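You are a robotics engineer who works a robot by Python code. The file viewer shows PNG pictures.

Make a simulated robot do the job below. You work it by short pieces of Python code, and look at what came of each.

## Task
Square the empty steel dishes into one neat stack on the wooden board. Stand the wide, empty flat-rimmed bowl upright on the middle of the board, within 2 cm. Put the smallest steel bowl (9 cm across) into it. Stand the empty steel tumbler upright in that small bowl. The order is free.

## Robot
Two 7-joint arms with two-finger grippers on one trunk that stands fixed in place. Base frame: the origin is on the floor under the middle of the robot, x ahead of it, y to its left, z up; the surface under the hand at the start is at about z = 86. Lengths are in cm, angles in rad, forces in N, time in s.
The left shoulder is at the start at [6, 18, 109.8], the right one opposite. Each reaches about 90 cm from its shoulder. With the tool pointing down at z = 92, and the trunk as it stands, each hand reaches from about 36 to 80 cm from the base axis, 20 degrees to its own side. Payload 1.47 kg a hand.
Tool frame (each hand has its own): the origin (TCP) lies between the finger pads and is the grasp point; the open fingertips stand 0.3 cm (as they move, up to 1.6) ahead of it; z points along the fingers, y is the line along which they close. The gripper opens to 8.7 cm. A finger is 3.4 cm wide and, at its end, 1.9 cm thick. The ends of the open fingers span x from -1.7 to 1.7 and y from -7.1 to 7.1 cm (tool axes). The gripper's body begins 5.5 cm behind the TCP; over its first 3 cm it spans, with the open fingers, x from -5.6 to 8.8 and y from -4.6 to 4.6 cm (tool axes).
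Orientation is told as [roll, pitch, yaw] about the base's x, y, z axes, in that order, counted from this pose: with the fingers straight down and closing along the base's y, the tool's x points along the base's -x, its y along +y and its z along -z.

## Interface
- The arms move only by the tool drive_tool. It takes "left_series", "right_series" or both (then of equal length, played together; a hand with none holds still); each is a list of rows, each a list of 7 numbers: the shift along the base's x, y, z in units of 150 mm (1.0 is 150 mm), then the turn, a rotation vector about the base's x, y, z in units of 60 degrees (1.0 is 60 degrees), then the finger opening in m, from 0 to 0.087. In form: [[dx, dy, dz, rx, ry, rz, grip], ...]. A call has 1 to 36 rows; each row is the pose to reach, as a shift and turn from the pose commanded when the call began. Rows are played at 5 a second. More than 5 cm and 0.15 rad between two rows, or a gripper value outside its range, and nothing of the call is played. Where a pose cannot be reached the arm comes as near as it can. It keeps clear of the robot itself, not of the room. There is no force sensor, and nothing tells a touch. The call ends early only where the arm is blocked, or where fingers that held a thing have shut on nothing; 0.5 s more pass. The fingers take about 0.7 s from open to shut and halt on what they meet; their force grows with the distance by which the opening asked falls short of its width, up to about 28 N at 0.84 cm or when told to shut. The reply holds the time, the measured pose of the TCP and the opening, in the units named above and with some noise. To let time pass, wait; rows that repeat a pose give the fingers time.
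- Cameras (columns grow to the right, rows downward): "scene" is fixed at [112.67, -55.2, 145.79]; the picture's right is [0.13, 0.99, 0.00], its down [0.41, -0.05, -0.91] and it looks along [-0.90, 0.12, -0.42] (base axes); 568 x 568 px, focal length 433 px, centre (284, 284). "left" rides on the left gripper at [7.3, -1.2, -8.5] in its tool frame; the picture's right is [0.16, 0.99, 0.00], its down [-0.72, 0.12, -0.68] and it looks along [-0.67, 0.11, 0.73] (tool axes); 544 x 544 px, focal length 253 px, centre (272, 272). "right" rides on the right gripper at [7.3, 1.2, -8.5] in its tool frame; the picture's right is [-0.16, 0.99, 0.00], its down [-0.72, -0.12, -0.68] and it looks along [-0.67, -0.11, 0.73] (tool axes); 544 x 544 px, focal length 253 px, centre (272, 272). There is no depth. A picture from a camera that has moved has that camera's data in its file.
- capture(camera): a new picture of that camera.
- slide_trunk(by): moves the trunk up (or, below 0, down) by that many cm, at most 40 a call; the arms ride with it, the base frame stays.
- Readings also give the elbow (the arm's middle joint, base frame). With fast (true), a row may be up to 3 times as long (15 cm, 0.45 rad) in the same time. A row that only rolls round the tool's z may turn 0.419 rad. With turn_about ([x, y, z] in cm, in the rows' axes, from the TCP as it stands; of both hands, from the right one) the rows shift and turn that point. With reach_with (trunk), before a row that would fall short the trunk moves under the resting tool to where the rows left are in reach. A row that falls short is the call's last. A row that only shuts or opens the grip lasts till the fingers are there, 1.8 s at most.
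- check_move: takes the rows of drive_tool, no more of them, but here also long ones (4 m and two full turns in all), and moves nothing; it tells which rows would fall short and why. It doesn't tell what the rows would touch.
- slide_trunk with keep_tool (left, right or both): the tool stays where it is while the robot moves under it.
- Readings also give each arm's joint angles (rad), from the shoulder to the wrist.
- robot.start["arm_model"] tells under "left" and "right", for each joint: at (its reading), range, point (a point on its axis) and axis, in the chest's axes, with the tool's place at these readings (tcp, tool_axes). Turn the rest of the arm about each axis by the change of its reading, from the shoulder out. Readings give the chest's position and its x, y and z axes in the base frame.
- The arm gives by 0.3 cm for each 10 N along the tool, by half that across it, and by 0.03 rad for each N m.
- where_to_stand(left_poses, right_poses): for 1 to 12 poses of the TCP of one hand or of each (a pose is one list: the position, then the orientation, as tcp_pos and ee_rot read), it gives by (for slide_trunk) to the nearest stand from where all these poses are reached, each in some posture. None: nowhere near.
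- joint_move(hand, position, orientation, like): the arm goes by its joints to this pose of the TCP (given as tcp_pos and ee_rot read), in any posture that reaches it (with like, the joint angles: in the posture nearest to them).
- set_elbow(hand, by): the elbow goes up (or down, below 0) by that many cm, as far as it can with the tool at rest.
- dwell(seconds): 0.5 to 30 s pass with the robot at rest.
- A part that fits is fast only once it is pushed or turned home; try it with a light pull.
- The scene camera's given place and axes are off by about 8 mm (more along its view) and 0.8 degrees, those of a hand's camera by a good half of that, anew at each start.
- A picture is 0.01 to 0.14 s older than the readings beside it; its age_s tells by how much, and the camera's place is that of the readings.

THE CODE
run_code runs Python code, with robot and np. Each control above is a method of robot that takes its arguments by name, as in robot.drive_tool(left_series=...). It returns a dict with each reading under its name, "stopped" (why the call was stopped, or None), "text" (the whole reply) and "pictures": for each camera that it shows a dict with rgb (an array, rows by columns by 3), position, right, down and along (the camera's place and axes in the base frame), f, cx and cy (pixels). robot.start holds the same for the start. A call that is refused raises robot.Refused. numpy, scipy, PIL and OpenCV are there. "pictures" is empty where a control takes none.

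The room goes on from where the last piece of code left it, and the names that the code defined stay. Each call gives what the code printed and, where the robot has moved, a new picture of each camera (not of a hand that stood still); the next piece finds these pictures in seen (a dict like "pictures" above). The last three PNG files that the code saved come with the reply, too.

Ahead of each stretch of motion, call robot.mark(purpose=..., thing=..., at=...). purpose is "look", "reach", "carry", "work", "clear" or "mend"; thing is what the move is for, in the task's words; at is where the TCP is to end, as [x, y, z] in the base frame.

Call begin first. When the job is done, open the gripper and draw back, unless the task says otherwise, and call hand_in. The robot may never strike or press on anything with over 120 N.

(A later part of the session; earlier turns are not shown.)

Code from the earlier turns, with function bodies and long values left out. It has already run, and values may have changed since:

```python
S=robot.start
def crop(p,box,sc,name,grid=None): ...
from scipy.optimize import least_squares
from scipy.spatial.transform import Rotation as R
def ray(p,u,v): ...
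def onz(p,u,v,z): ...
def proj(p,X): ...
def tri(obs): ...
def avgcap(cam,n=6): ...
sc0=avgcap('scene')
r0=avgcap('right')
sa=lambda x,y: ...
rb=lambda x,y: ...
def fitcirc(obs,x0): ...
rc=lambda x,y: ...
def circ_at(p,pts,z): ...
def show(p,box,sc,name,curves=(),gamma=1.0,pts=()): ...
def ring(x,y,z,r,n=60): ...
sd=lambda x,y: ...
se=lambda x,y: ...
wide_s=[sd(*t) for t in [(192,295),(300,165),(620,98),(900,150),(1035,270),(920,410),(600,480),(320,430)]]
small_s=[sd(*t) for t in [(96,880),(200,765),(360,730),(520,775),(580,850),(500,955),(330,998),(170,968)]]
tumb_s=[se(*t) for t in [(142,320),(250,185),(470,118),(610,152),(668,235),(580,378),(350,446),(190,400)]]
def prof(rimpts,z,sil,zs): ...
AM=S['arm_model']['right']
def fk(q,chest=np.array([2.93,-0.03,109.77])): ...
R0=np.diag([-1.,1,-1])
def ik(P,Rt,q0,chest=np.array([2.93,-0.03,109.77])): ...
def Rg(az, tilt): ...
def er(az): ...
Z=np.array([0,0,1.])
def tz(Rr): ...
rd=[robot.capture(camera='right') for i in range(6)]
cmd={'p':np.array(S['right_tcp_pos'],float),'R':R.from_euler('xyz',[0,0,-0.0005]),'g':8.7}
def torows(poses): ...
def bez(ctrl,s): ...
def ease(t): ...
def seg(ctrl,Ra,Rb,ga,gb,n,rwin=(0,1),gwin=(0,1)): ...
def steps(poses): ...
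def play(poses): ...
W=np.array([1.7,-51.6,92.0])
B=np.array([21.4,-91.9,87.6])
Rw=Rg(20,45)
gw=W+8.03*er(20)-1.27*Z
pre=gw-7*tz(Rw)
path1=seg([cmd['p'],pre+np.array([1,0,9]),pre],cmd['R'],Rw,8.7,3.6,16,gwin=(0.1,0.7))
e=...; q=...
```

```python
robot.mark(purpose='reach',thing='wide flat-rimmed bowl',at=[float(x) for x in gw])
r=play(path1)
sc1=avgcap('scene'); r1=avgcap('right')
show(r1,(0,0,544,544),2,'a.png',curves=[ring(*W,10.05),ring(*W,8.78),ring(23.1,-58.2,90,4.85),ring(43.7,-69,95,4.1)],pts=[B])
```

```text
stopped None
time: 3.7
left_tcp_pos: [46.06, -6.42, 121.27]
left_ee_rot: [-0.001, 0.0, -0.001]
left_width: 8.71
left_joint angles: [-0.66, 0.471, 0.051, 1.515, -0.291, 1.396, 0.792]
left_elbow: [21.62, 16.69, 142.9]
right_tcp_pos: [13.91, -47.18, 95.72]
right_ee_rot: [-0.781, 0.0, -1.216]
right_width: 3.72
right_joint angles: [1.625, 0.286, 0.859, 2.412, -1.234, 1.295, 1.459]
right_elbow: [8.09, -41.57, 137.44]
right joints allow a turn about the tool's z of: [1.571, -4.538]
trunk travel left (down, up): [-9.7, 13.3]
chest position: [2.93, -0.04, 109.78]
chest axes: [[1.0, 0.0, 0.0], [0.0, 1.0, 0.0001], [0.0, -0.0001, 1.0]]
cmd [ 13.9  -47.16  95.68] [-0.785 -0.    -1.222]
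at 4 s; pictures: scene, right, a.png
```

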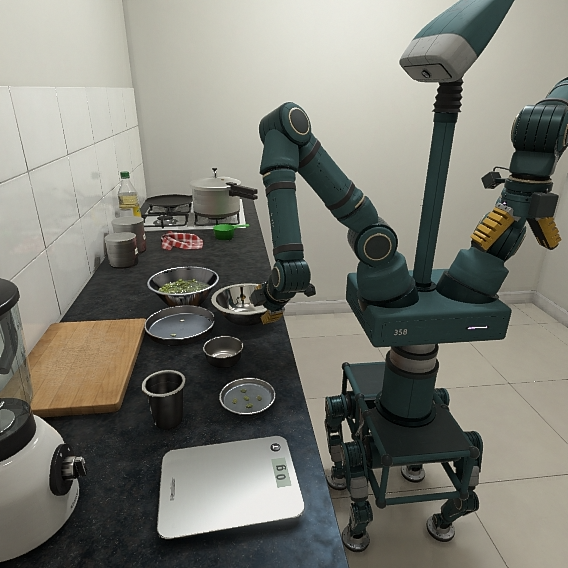

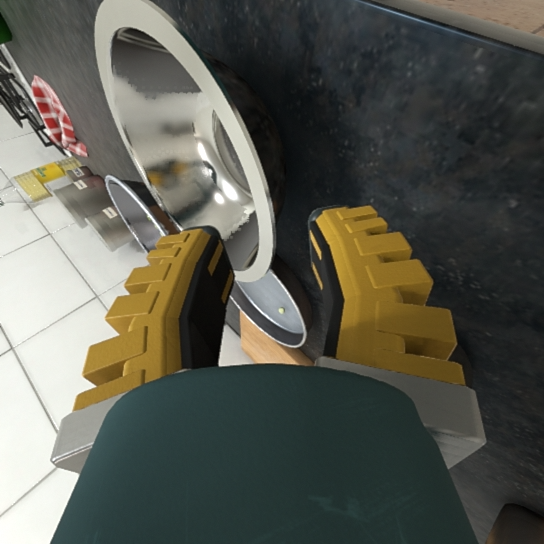

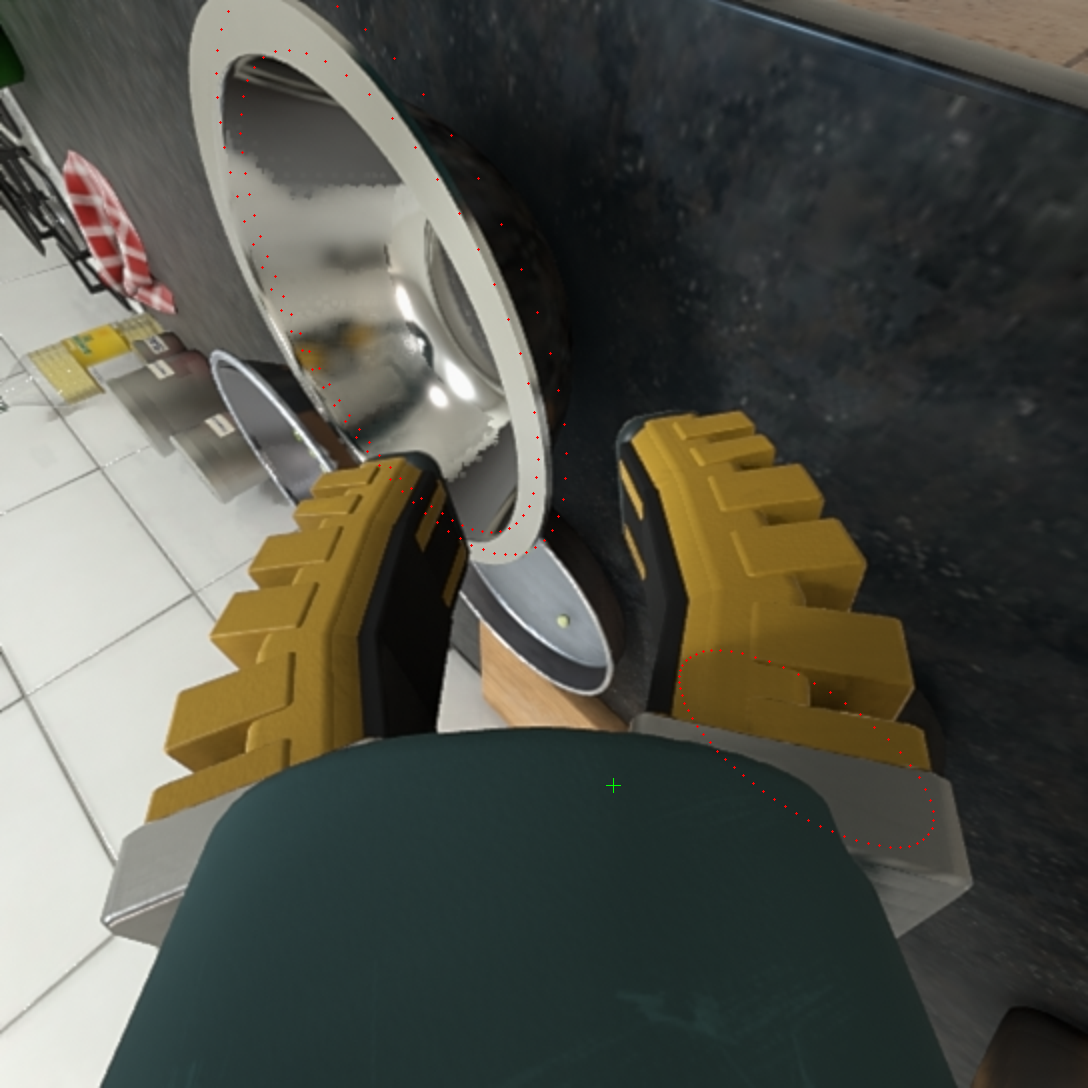

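```python
def toolcam(p,r):
    Rt=R.from_euler('xyz',r['right_ee_rot']).as_matrix()@R0
    q=dict(p); q['position']=Rt.T@(p['position']-np.array(r['right_tcp_pos']))
    for k in ['right','down','along']: q[k]=Rt.T@p[k]
    return q
tc=toolcam(r0,S); print({k:tc[k].round(3) for k in ['position','right','down','along']})
def onx(p,u,v,x):
    d=ray(p,u,v); return p['position']+d*(x-p['position'][0])/d[0]
for nm,a in [('Ltip',(425,470)),('Lkink',(375,635)),('Lbase',(380,735)),('Rtip',(620,445)),('Rkink',(668,600)),('Rbase',(650,710))]:
    print(nm,onx(tc,a[0]/2,a[1]/2,1.7).round(2),onx(tc,a[0]/2,a[1]/2,1.0).round(2))
show(r1,(60,180,470,400),3,'a.png',gamma=0.6)
show(r0,(40,180,520,400),2.6,'b.png',gamma=0.6)
show(r1,(80,0,340,370),3,'c.png',gamma=0.7)
```

```text
{'position': array([ 7.333,  1.111, -8.476]), 'right': array([-0.157,  0.988,  0.001]), 'down': array([-0.724, -0.115, -0.681]), 'along': array([-0.672, -0.108,  0.733])}
Ltip [ 1.7  -2.34  0.38] [ 1.   -2.76  1.48]
Lkink [ 1.7  -2.34 -3.9 ] [ 1.   -2.76 -3.33]
Lbase [ 1.7  -1.86 -5.48] [ 1.   -2.23 -5.11]
Rtip [1.7  1.75 0.33] [1.   1.83 1.42]
Rkink [ 1.7   1.98 -3.79] [ 1.    2.08 -3.21]
Rbase [ 1.7   1.48 -5.43] [ 1.    1.52 -5.05]
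at 4 s; pictures: a.png, b.png, c.png
```

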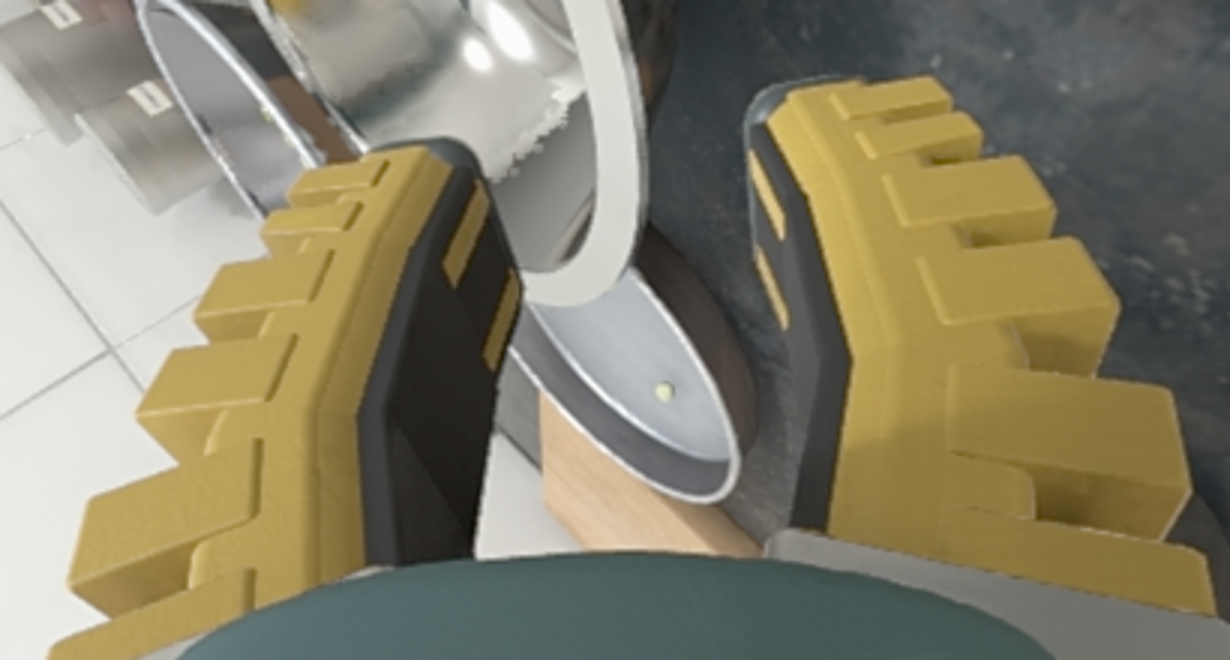

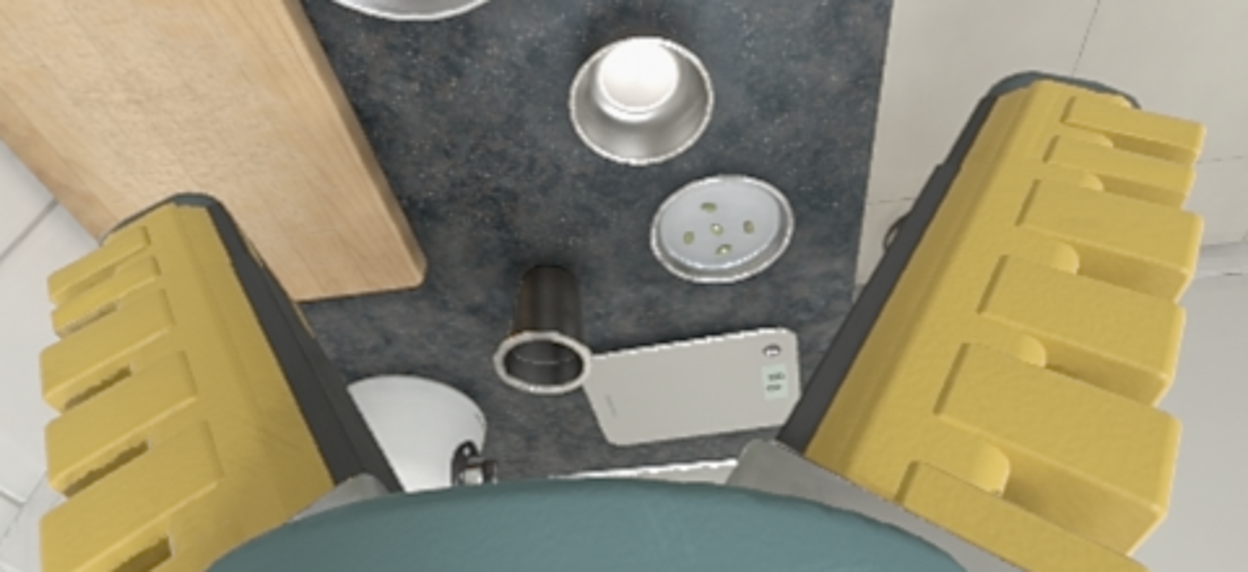

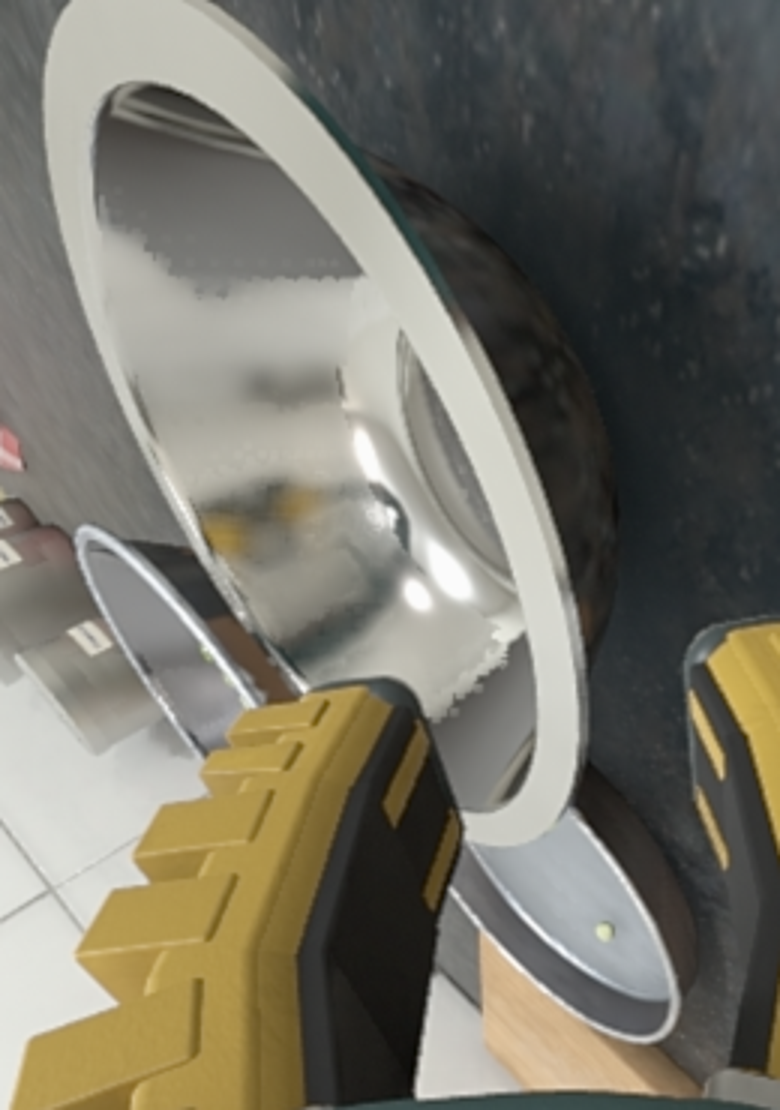

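```python
from scipy.ndimage import map_coordinates, gaussian_filter
def adj(p,e):
    q=dict(p); A=np.stack([p['right'],p['down'],p['along']],1)
    U,_,Vt=np.linalg.svd(A); A=U@Vt
    q['position']=p['position']+A@e[:3]; A=A@R.from_rotvec(e[3:]).as_matrix()
    q['right'],q['down'],q['along']=A.T; return q
def cdist(p,pts,c):
    uv=proj(p,ring(*c,n=360)); pts=np.array(pts)
    i=np.argmin(((pts[:,None]-uv[None])**2).sum(2),1)
    t=uv[(i+1)%360]-uv[i-1]; t/=np.linalg.norm(t,axis=1)[:,None]
    d=pts-uv[i]; return d[:,0]*t[:,1]-d[:,1]*t[:,0]
V={'s':sc0,'r0':r0,'r1':r1}
c1=lambda x,y:(80+x/3,y/3)
CO=[('s','Wo',wide_s),('s','S',small_s),('s','To',tumb_s),
 ('r0','Wo',[rc(*t) for t in [(126,200),(136,10),(200,440),(455,604),(850,270),(886,30)]]),
 ('r0','Wi',[rc(*t) for t in [(173,200),(190,10),(250,435),(455,562),(680,450),(805,260),(836,30)]]),
 ('r0','S',[rc(*t) for t in [(236,875),(458,872),(348,776),(345,973)]]),
 ('r0','To',[rc(*t) for t in [(120,1275),(270,1277),(192,1228),(195,1326)]]),
 ('r1','Wo',[c1(*t) for t in [(44,100),(70,270),(135,450),(200,575),(290,92),(400,240),(500,410),(570,620),(575,770),(510,846),(75,0)]]),
 ('r1','Wi',[c1(*t) for t in [(94,150),(140,80),(250,135),(360,270),(470,470),(530,650),(535,755),(485,813),(110,300)]])]
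PO={'bFR':[('s',sa(585,314)),('r0',rb(281,264))],
 'bNR':[('s',sa(480,657)),('r0',rb(507,724))],
 'bean1':[('s',sa(729,322)),('r0',rb(447,215))],
 'bean2':[('s',sa(693,380)),('r0',rb(475,375)),('r1',c1(604,930))],
 'card':[('s',sa(986,634)),('r0',rb(789,670))],
 'btn':[('s',sa(1101,828)),('r0',rb(842,787))],
 'bFL':[('s',(358/7,290+235/7)),('r1',c1(485,1047))]}
def bundle(verbose=True):
    names=list(PO)
    x0=np.r_[np.zeros(12),1.7,-51.6,92.3,10,8.75, 23.1,-58.2,90,4.85, 43.7,-69,95,4.1,3.3]
    n0=len(x0)
    x0=np.r_[x0,np.concatenate([tri([(V[v],*uv) for v,uv in PO[n]])[0] for n in names])]
    def unpack(x):
        C={k:adj(p,x[:6] if k.startswith('s') else x[6:12]) for k,p in V.items()}
        cs={'Wo':x[12:16],'Wi':np.r_[x[12:15],x[16]],'S':x[17:21],'To':x[21:25],'Ti':np.r_[x[21:24],x[25]]}
        return C,cs,{n:x[n0+3*i:n0+3*i+3] for i,n in enumerate(names)}
    def f(x):
        C,cs,ps=unpack(x)
        r=[x[:3]/[.6,.6,1.0],x[3:6]/0.01,x[6:9]/[.3,.3,.5],x[9:12]/0.006]
        for v,c,pts in CO: r.append(cdist(C[v],pts,cs[c])/(0.6 if v=='s' else 1.0))
        for n in names:
            for v,uv in PO[n]: r.append((proj(C[v],ps[n])[0]-uv)/(0.6 if v=='s' else 1.0))
        t=adj(tc,x[6:12])
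        for a,b in [((375,635),(668,600)),((380,735),(650,710))]:
            r.append([(onx(t,a[0]/2,a[1]/2,1.6)[1]+onx(t,b[0]/2,b[1]/2,1.6)[1])/0.25])
        return np.concatenate(r)
    s=least_squares(f,x0,loss='soft_l1',x_scale=np.r_[[1,1,1,.02,.02,.02]*2,np.ones(len(x0)-12)],diff_step=None)
    C,cs,ps=unpack(s.x)
    sd_=np.sqrt(np.diag(np.linalg.pinv(s.jac.T@s.jac)))
    if verbose:
        print('es',s.x[:6].round(3),'eh',s.x[6:12].round(3),'rms',np.sqrt(np.mean(s.fun**2)).round(2),'max',np.abs(s.fun).max().round(1))
        print({k:v.round(2) for k,v in cs.items()}); print(sd_[12:26].round(2)); print({k:v.round(2) for k,v in ps.items()})
    return s.x[:6],s.x[6:12],cs,ps
es,eh,cs,ps=bundle()
show(adj(r1,eh),(80,0,340,370),3,'c.png',gamma=0.7,curves=[ring(*cs['Wo']),ring(*cs['Wi'])])
p=adj(r1,eh)
for d in np.arange(1,7.1,.5):
    print(d,np.round([np.hypot(*(onz(p,*c1(*t),cs['Wo'][2]-d)[:2]-cs['Wo'][:2])) for t in [(370,152),(450,200),(530,280),(590,390),(618,520),(608,630)]],2))
```

```text
es [-0.231 -1.21   0.871  0.002 -0.    -0.011] eh [ 0.134 -0.129  0.596  0.001 -0.     0.003] rms 0.91 max 3.7
{'Wo': array([  1.85, -51.67,  92.62,   9.76]), 'Wi': array([  1.85, -51.67,  92.62,   8.54]), 'S': array([ 22.84, -58.09,  90.33,   4.75]), 'To': array([ 42.45, -68.84,  95.52,   4.03]), 'Ti': array([ 42.45, -68.84,  95.52, -11.34])}
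[0.24 0.14 0.26 0.07 0.06 0.28 0.16 0.32 0.07 0.41 0.21 0.38 0.06 0.  ]
{'bFR': array([  2.96, -79.06,  88.17]), 'bNR': array([ 38.84, -78.71,  88.44]), 'bean1': array([  2.45, -69.73,  86.79]), 'bean2': array([ 10.26, -71.32,  86.78]), 'card': array([ 37.92, -53.38,  86.79]), 'btn': array([ 53.53, -48.95,  88.28]), 'bFL': array([   3.35, -103.85,   88.38])}
1.0 [ 9.17  9.93 10.58 10.83 10.55  9.75]
1.5 [ 8.7   9.41 10.04 10.29 10.01  9.24]
2.0 [8.28 8.9  9.5  9.74 9.47 8.75]
2.5 [7.9  8.42 8.97 9.2  8.93 8.28]
3.0 [7.58 7.96 8.45 8.65 8.4  7.85]
3.5 [7.32 7.53 7.93 8.1  7.88 7.45]
4.0 [7.14 7.13 7.42 7.56 7.36 7.09]
4.5 [7.03 6.77 6.92 7.01 6.85 6.79]
5.0 [7.   6.46 6.44 6.47 6.36 6.54]
5.5 [7.05 6.2  5.97 5.92 5.88 6.35]
6.0 [7.18 6.01 5.53 5.37 5.43 6.23]
6.5 [7.38 5.88 5.11 4.83 4.99 6.19]
7.0 [7.66 5.82 4.72 4.28 4.59 6.22]
at 4 s; pictures: c.png
```

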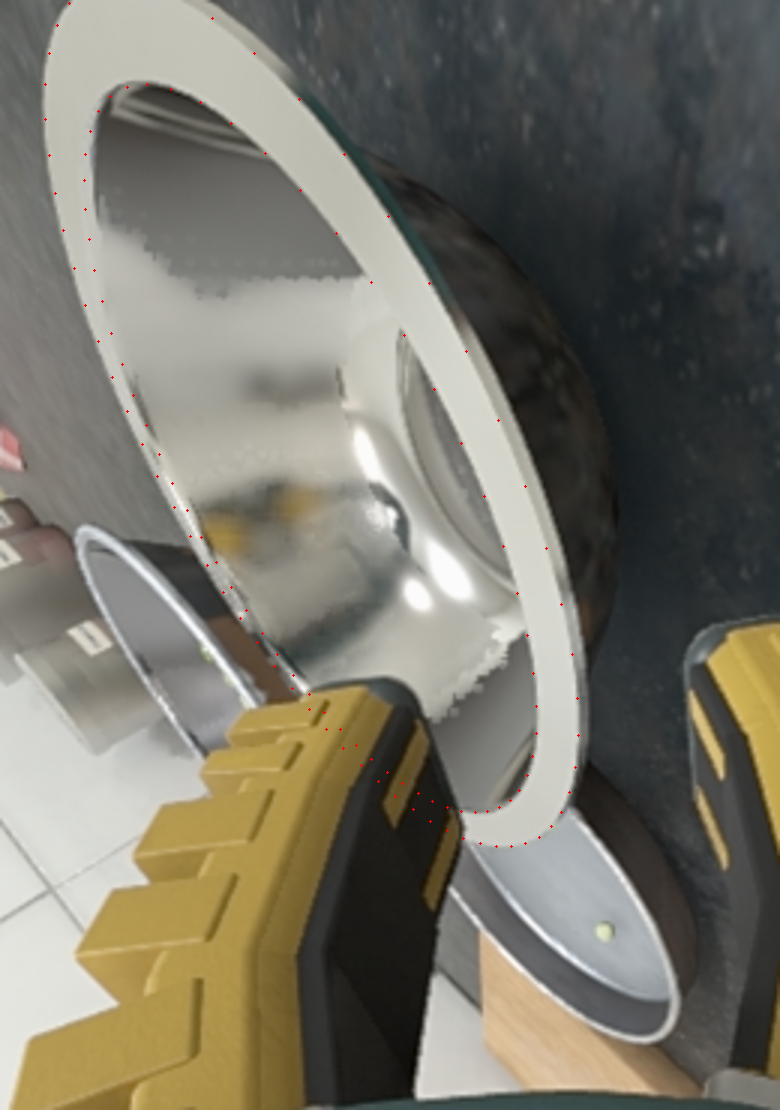

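```python
W=np.array([1.85,-51.67,92.6]); B=np.array([21.0,-91.4,88.1])
Rw=Rg(20,35); gw=W+7.82*er(20)-2.4*Z
robot.mark(purpose='reach',thing='wide flat-rimmed bowl',at=[float(x) for x in gw])
path=seg([cmd['p'],W+9*er(20)+0.3*Z,gw],cmd['R'],Rw,3.6,3.6,7)+[(gw,Rw,0)]
print(steps(path))
r=play(path); rr2=r
sc2=avgcap('scene'); r2=avgcap('right')
show(adj(r2,eh),(0,0,544,544),2,'a.png',gamma=0.7,curves=[ring(*cs['Wo'],n=120),ring(*cs['Wi'],n=120)])
show(adj(sc2,es),(190,250,330,380),8,'b.png',gamma=0.7,curves=[ring(*cs['Wo'])])
```

```text
(np.float64(1.61), np.float64(0.037))
stopped None
time: 6.3
left_tcp_pos: [46.07, -6.4, 121.27]
left_ee_rot: [-0.001, 0.0, -0.001]
left_width: 8.71
left_joint angles: [-0.66, 0.473, 0.051, 1.515, -0.291, 1.396, 0.792]
left_elbow: [21.62, 16.69, 142.9]
right_tcp_pos: [9.33, -49.14, 90.29]
right_ee_rot: [-0.609, -0.002, -1.221]
right_width: 0.0
right_joint angles: [1.785, 0.318, 0.749, 2.454, -1.447, 0.986, 1.45]
right_elbow: [5.5, -42.84, 136.75]
right joints allow a turn about the tool's z of: [1.571, -4.363]
trunk travel left (down, up): [-9.7, 13.3]
chest position: [2.93, -0.03, 109.78]
chest axes: [[1.0, 0.0, 0.0], [0.0, 1.0, 0.0], [0.0, 0.0, 1.0]]
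cmd [  9.2 -49.   90.2] [-0.611  0.    -1.222]
at 6 s; pictures: scene, right, a.png, b.png
```

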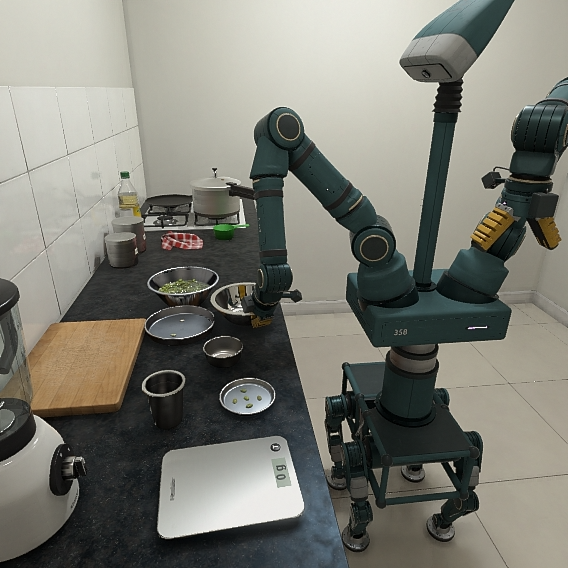

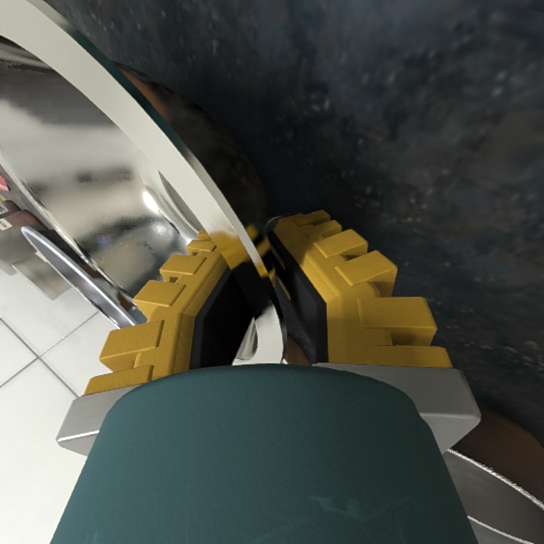

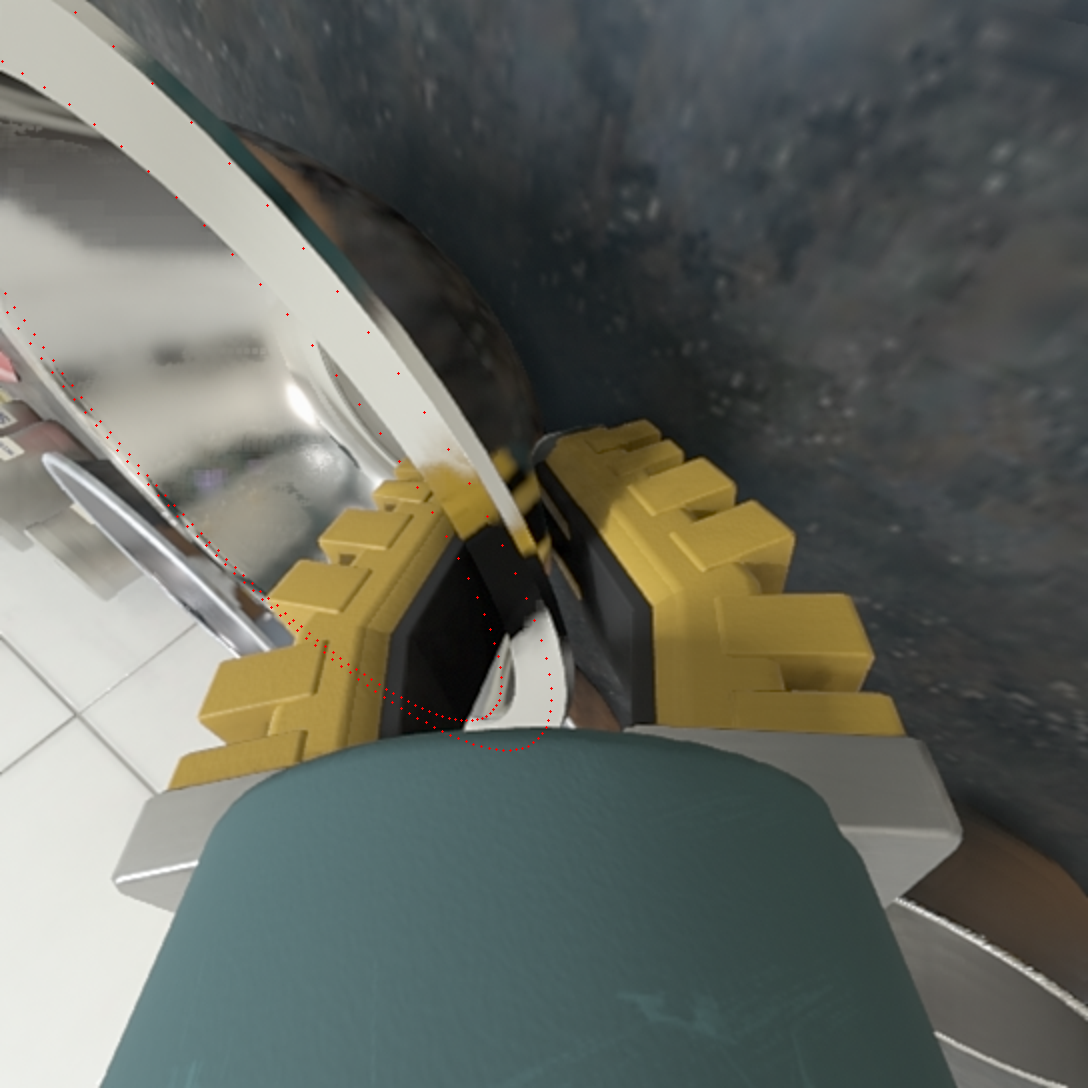

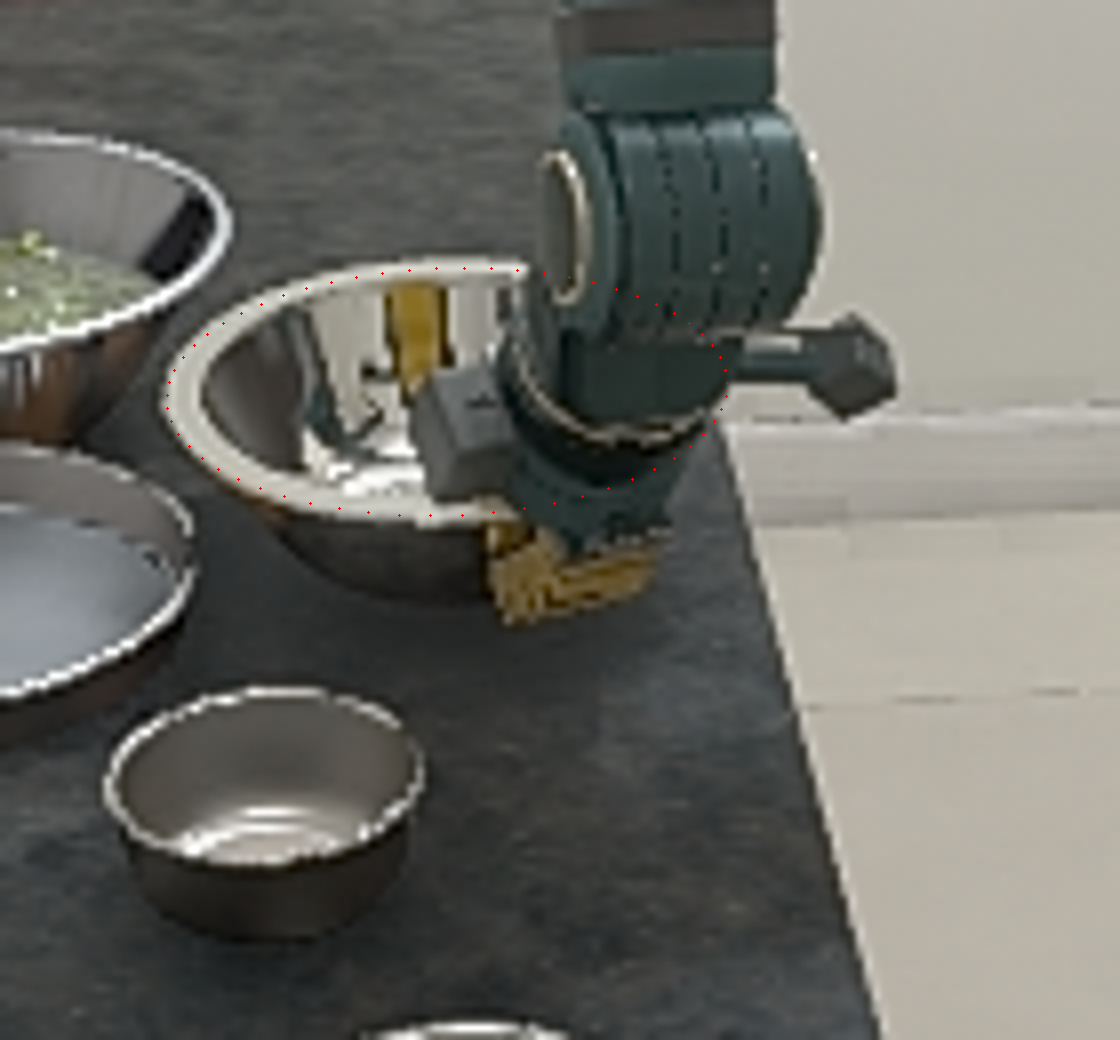

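```python
robot.mark(purpose='carry',thing='wide flat-rimmed bowl',at=[float(x) for x in B+7.8*er(80)+4.2*Z])
p0=cmd['p'].copy()
path=seg([p0,p0+6*Z,p0+np.array([2,-1,10])],cmd['R'],cmd['R'],0,0,7)
print(steps(path))
r=play(path); rr3=r
sc3=avgcap('scene'); r3=avgcap('right')
dW=np.array(r['right_tcp_pos'])-np.array(rr2['right_tcp_pos'])
show(adj(r3,eh),(0,0,544,544),2,'a.png',gamma=0.7,curves=[ring(*cs['Wo'],n=120)+dW,ring(*cs['Wi'],n=120)+dW])
show(adj(sc3,es),(190,220,330,350),8,'b.png',gamma=0.7,curves=[ring(*cs['Wo'])+dW])
```

```text
(np.float64(2.18), np.float64(0.0))
stopped None
time: 8.0
left_tcp_pos: [46.07, -6.42, 121.26]
left_ee_rot: [-0.001, 0.0, -0.001]
left_width: 8.71
left_joint angles: [-0.66, 0.473, 0.051, 1.515, -0.291, 1.396, 0.792]
left_elbow: [21.62, 16.69, 142.9]
right_tcp_pos: [11.24, -50.0, 100.21]
right_ee_rot: [-0.608, 0.0, -1.221]
right_width: 0.0
right_joint angles: [1.801, -0.049, 0.778, 2.388, -0.998, 0.929, 0.991]
right_elbow: [8.23, -31.79, 143.55]
right joints allow a turn about the tool's z of: [1.92, -4.014]
trunk travel left (down, up): [-9.7, 13.3]
chest position: [2.93, -0.04, 109.77]
chest axes: [[1.0, 0.0, 0.0], [0.0, 1.0, 0.0001], [0.0, -0.0001, 1.0]]
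cmd [ 11.2 -50.  100.2] [-0.611  0.    -1.222]
at 8 s; pictures: scene, right, a.png, b.png
```

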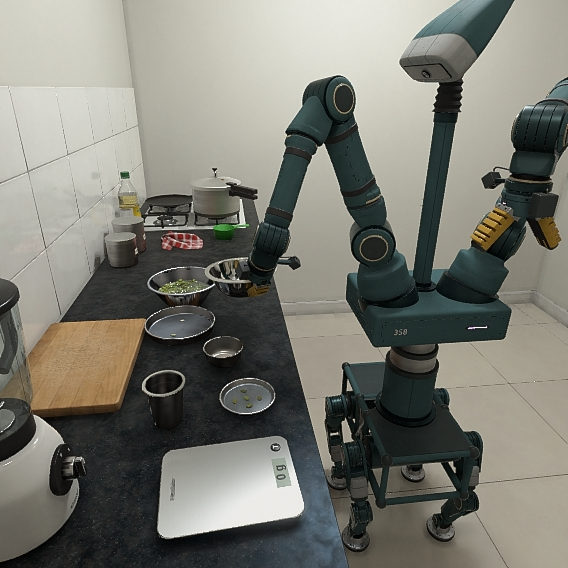

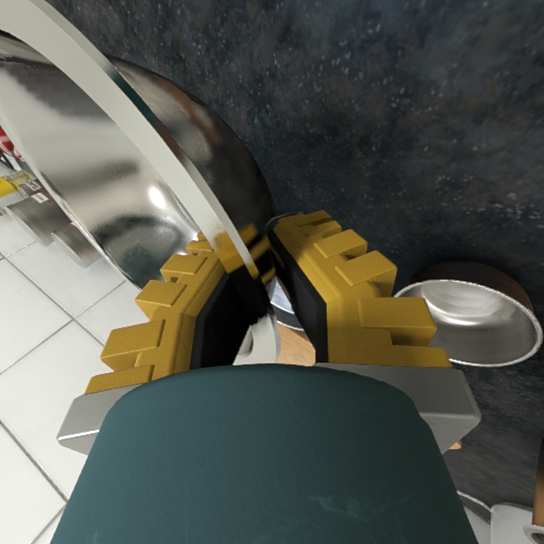

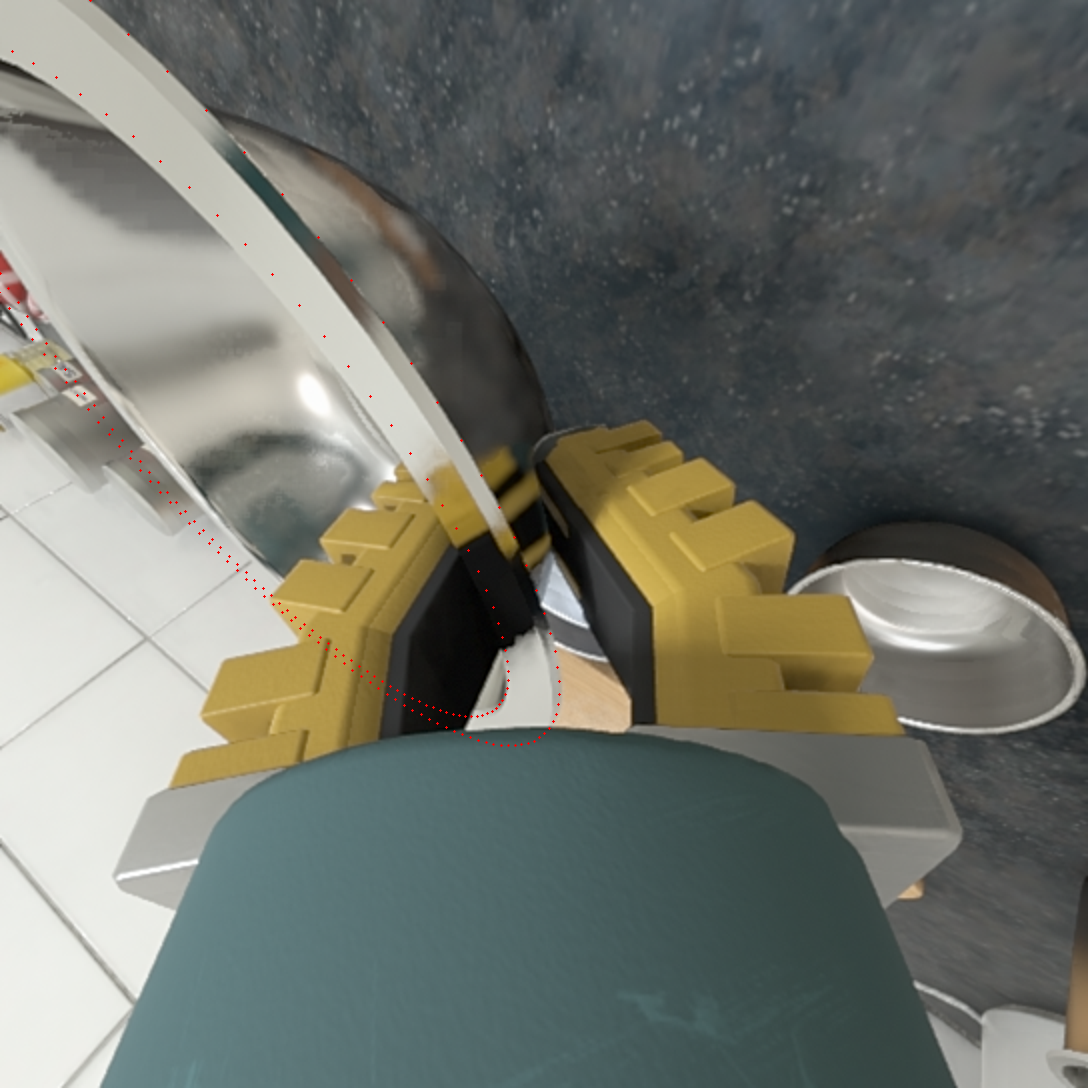

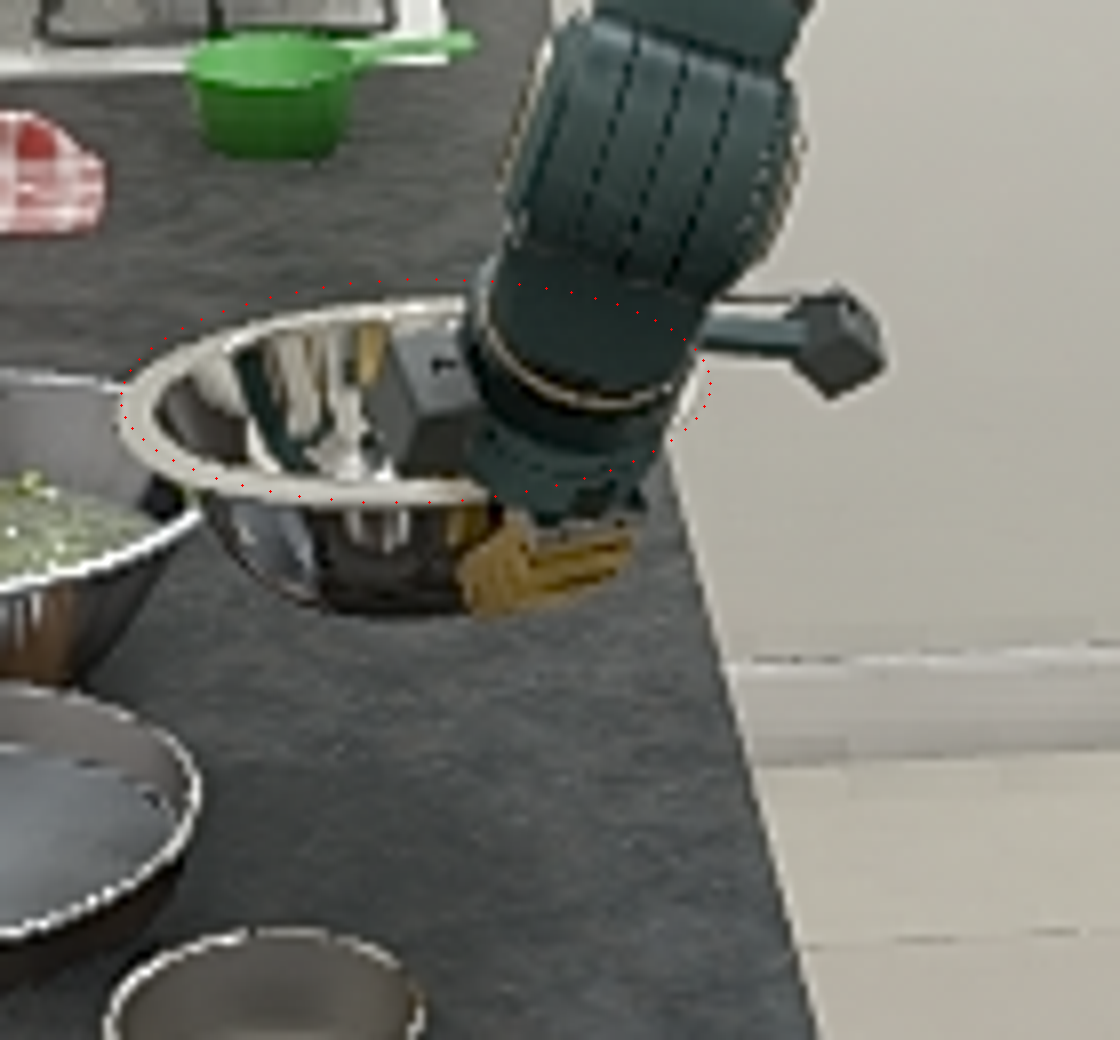

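```python
p0=cmd['p'].copy()
Rp=Rg(80,38.5); pw=B+7.8*er(80); pw[2]=92.2
robot.mark(purpose='carry',thing='wide flat-rimmed bowl',at=[float(x) for x in pw])
path=seg([p0,p0+np.array([8,-7,5]),pw+np.array([0,5,13]),pw+np.array([0,0.3,2.5])],cmd['R'],Rp,0,0,20,rwin=(0,0.9))
print(steps(path))
r=play(path); rr4=r
sc4=avgcap('scene'); r4=avgcap('right')
Wc=np.array(r['right_tcp_pos'])-7.8*er(80)+2.35*Z
show(adj(r4,eh),(0,0,544,544),2,'a.png',gamma=0.7,curves=[ring(*Wc,9.8,n=120),ring(*Wc,8.55,n=120)])
show(adj(sc4,es),(0,260,200,430),6,'b.png',gamma=0.7,curves=[ring(*Wc,9.8)],pts=[B])
```

```text
(np.float64(3.22), np.float64(0.087))
stopped None
time: 12.5
left_tcp_pos: [46.08, -6.42, 121.26]
left_ee_rot: [-0.001, 0.0, -0.001]
left_width: 8.71
left_joint angles: [-0.66, 0.473, 0.051, 1.515, -0.291, 1.395, 0.792]
left_elbow: [21.39, 16.74, 142.88]
right_tcp_pos: [22.53, -83.41, 94.66]
right_ee_rot: [-0.674, 0.004, -0.179]
right_width: 0.0
right_joint angles: [1.721, 0.654, 0.778, 1.48, -1.621, 0.761, 0.033]
right_elbow: [5.24, -50.32, 126.98]
right joints allow a turn about the tool's z of: [2.967, -2.967]
trunk travel left (down, up): [-9.7, 13.3]
chest position: [2.94, -0.04, 109.79]
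chest axes: [[1.0, 0.0, -0.0001], [0.0, 1.0, 0.0001], [0.0001, -0.0001, 1.0]]
cmd [ 22.35 -83.42  94.7 ] [-0.672  0.    -0.175]
at 12 s; pictures: scene, right, a.png, b.png
```

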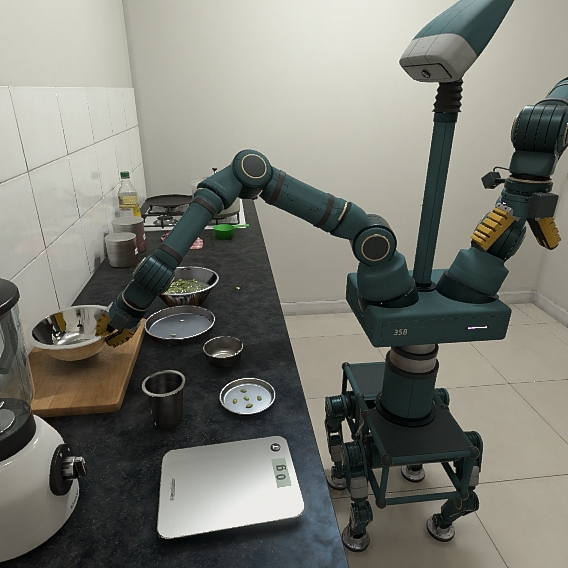

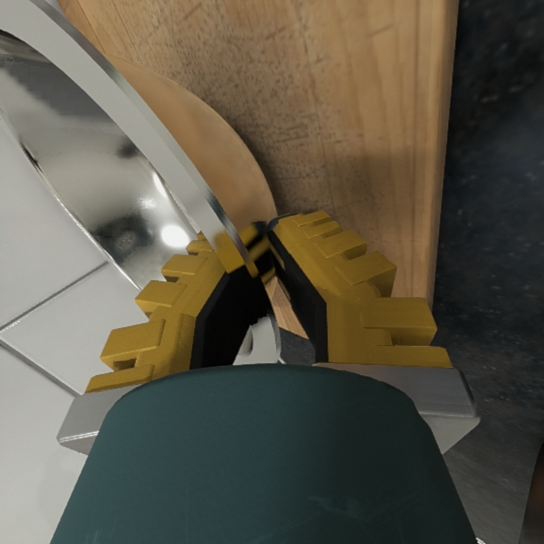

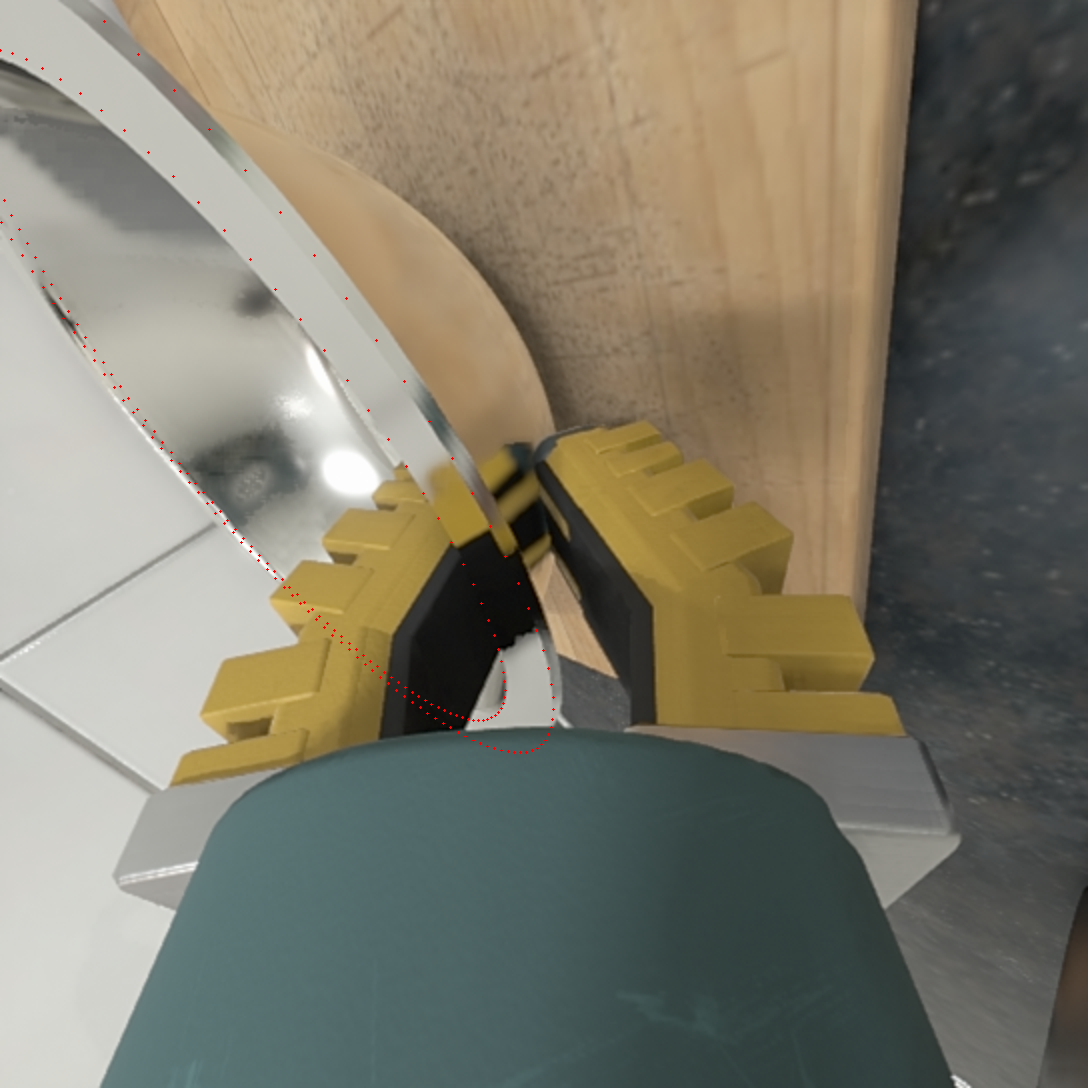

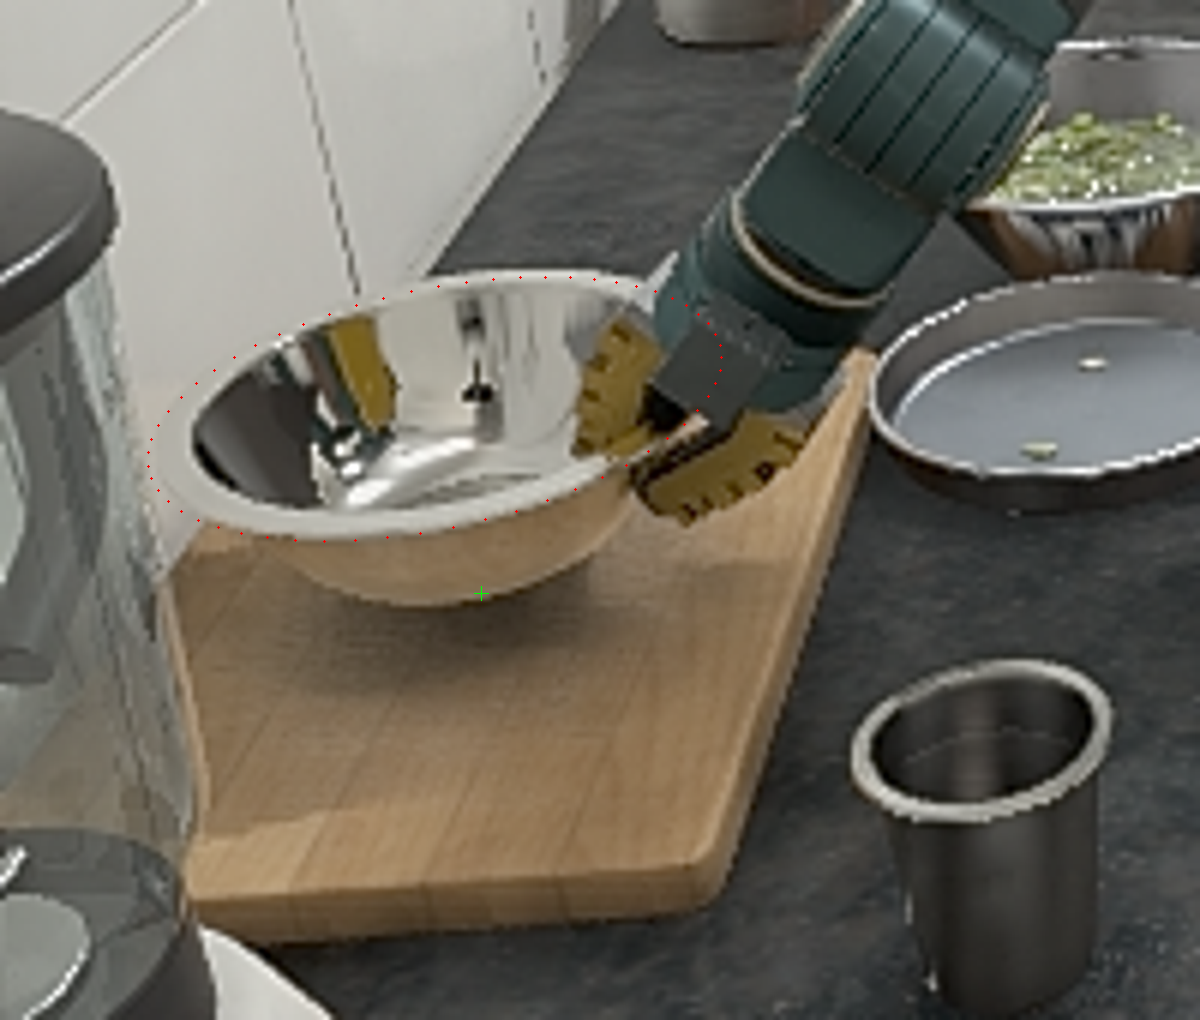

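```python
V['r3']=r3; V['r4']=r4
h=lambda x,y:(x/2,y/2)
CO.append(('r3','S',[h(*t) for t in [(800,580),(880,556),(980,573),(1060,625),(1085,680),(1040,724),(970,733),(915,727)]]))
es,eh,cs,ps=bundle()
p=adj(r4,eh); s=adj(sc0,es)
for z in [87.8,88.2]:
    print(z,'top edge',[onz(p,*h(*t),z).round(2) for t in [(885,20),(862,300),(835,580)]],'bottom edge',[onz(p,*h(*t),z-1.8).round(2) for t in [(918,20),(893,300),(868,580)]])
    print(' +x edge',[onz(p,*h(*t),z).round(2) for t in [(562,655),(612,677)]],'wall edge',onz(p,*h(118,8),z).round(2))
    print(' scene',[onz(s,x/7,290+y/7,z).round(2) for x,y in [(362,233),(1022,197),(830,795),(225,838),(190,465)]])
print('scene bottom',[onz(s,x/7,290+y/7,86.2).round(2) for x,y in [(835,848),(320,888)]])
```

```text
code10:50: RuntimeWarning: invalid value encountered in sqrt
  sd_=np.sqrt(np.diag(np.linalg.pinv(s.jac.T@s.jac)))
es [-0.206 -0.941  0.703  0.004 -0.    -0.011] eh [ 0.122 -0.066  0.641  0.002 -0.001  0.003] rms 0.89 max 3.6
{'Wo': array([  1.89, -51.69,  92.66,   9.75]), 'Wi': array([  1.89, -51.69,  92.66,   8.52]), 'S': array([ 22.9 , -58.07,  90.27,   4.76]), 'To': array([ 42.53, -68.86,  95.45,   4.04]), 'Ti': array([ 42.53, -68.86,  95.45,   0.97])}
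[0.19 0.11 0.23 0.06 0.05 0.2  0.15 0.26 0.05 0.38 0.2  0.34 0.06  nan]
{'bFR': array([  2.99, -79.07,  88.17]), 'bNR': array([ 38.91, -78.73,  88.37]), 'bean1': array([  2.49, -69.75,  86.8 ]), 'bean2': array([ 10.28, -71.33,  86.79]), 'card': array([ 38.  , -53.38,  86.72]), 'btn': array([ 53.63, -48.95,  88.19]), 'bFL': array([   3.31, -103.93,   88.35])}
87.8 top edge [array([ 16.53, -79.34,  87.8 ]), array([ 20.74, -79.43,  87.8 ]), array([ 28.69, -79.7 ,  87.8 ])] bottom edge [array([ 16.66, -79.25,  86.  ]), array([ 21.38, -79.24,  86.  ]), array([ 30.1 , -79.22,  86.  ])]
 +x edge [array([ 39.87, -94.48,  87.8 ]), array([ 39.82, -90.74,  87.8 ])] wall edge [   7.02 -105.34   87.8 ]
 scene [array([   2.17, -104.28,   87.8 ]), array([  1.93, -79.54,  87.8 ]), array([ 37.99, -79.22,  87.8 ]), array([ 37.97, -95.75,  87.8 ]), array([  18.17, -104.35,   87.8 ])]
88.2 top edge [array([ 16.54, -79.24,  88.2 ]), array([ 20.61, -79.33,  88.2 ]), array([ 28.3, -79.6,  88.2])] bottom edge [array([ 16.66, -79.17,  86.4 ]), array([ 21.25, -79.16,  86.4 ]), array([ 29.72, -79.14,  86.4 ])]
 +x edge [array([ 39.12, -93.9 ,  88.2 ]), array([ 39.07, -90.27,  88.2 ])] wall edge [   7.34 -104.4    88.2 ]
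 scene [array([   2.92, -103.94,   88.2 ]), array([  2.68, -79.37,  88.2 ]), array([ 38.5 , -79.06,  88.2 ]), array([ 38.47, -95.47,  88.2 ]), array([  18.81, -104.01,   88.2 ])]
scene bottom [array([ 38.39, -79.22,  86.2 ]), array([ 38.47, -93.35,  86.2 ])]
at 12 s; pictures: none, as the robot has not moved
```

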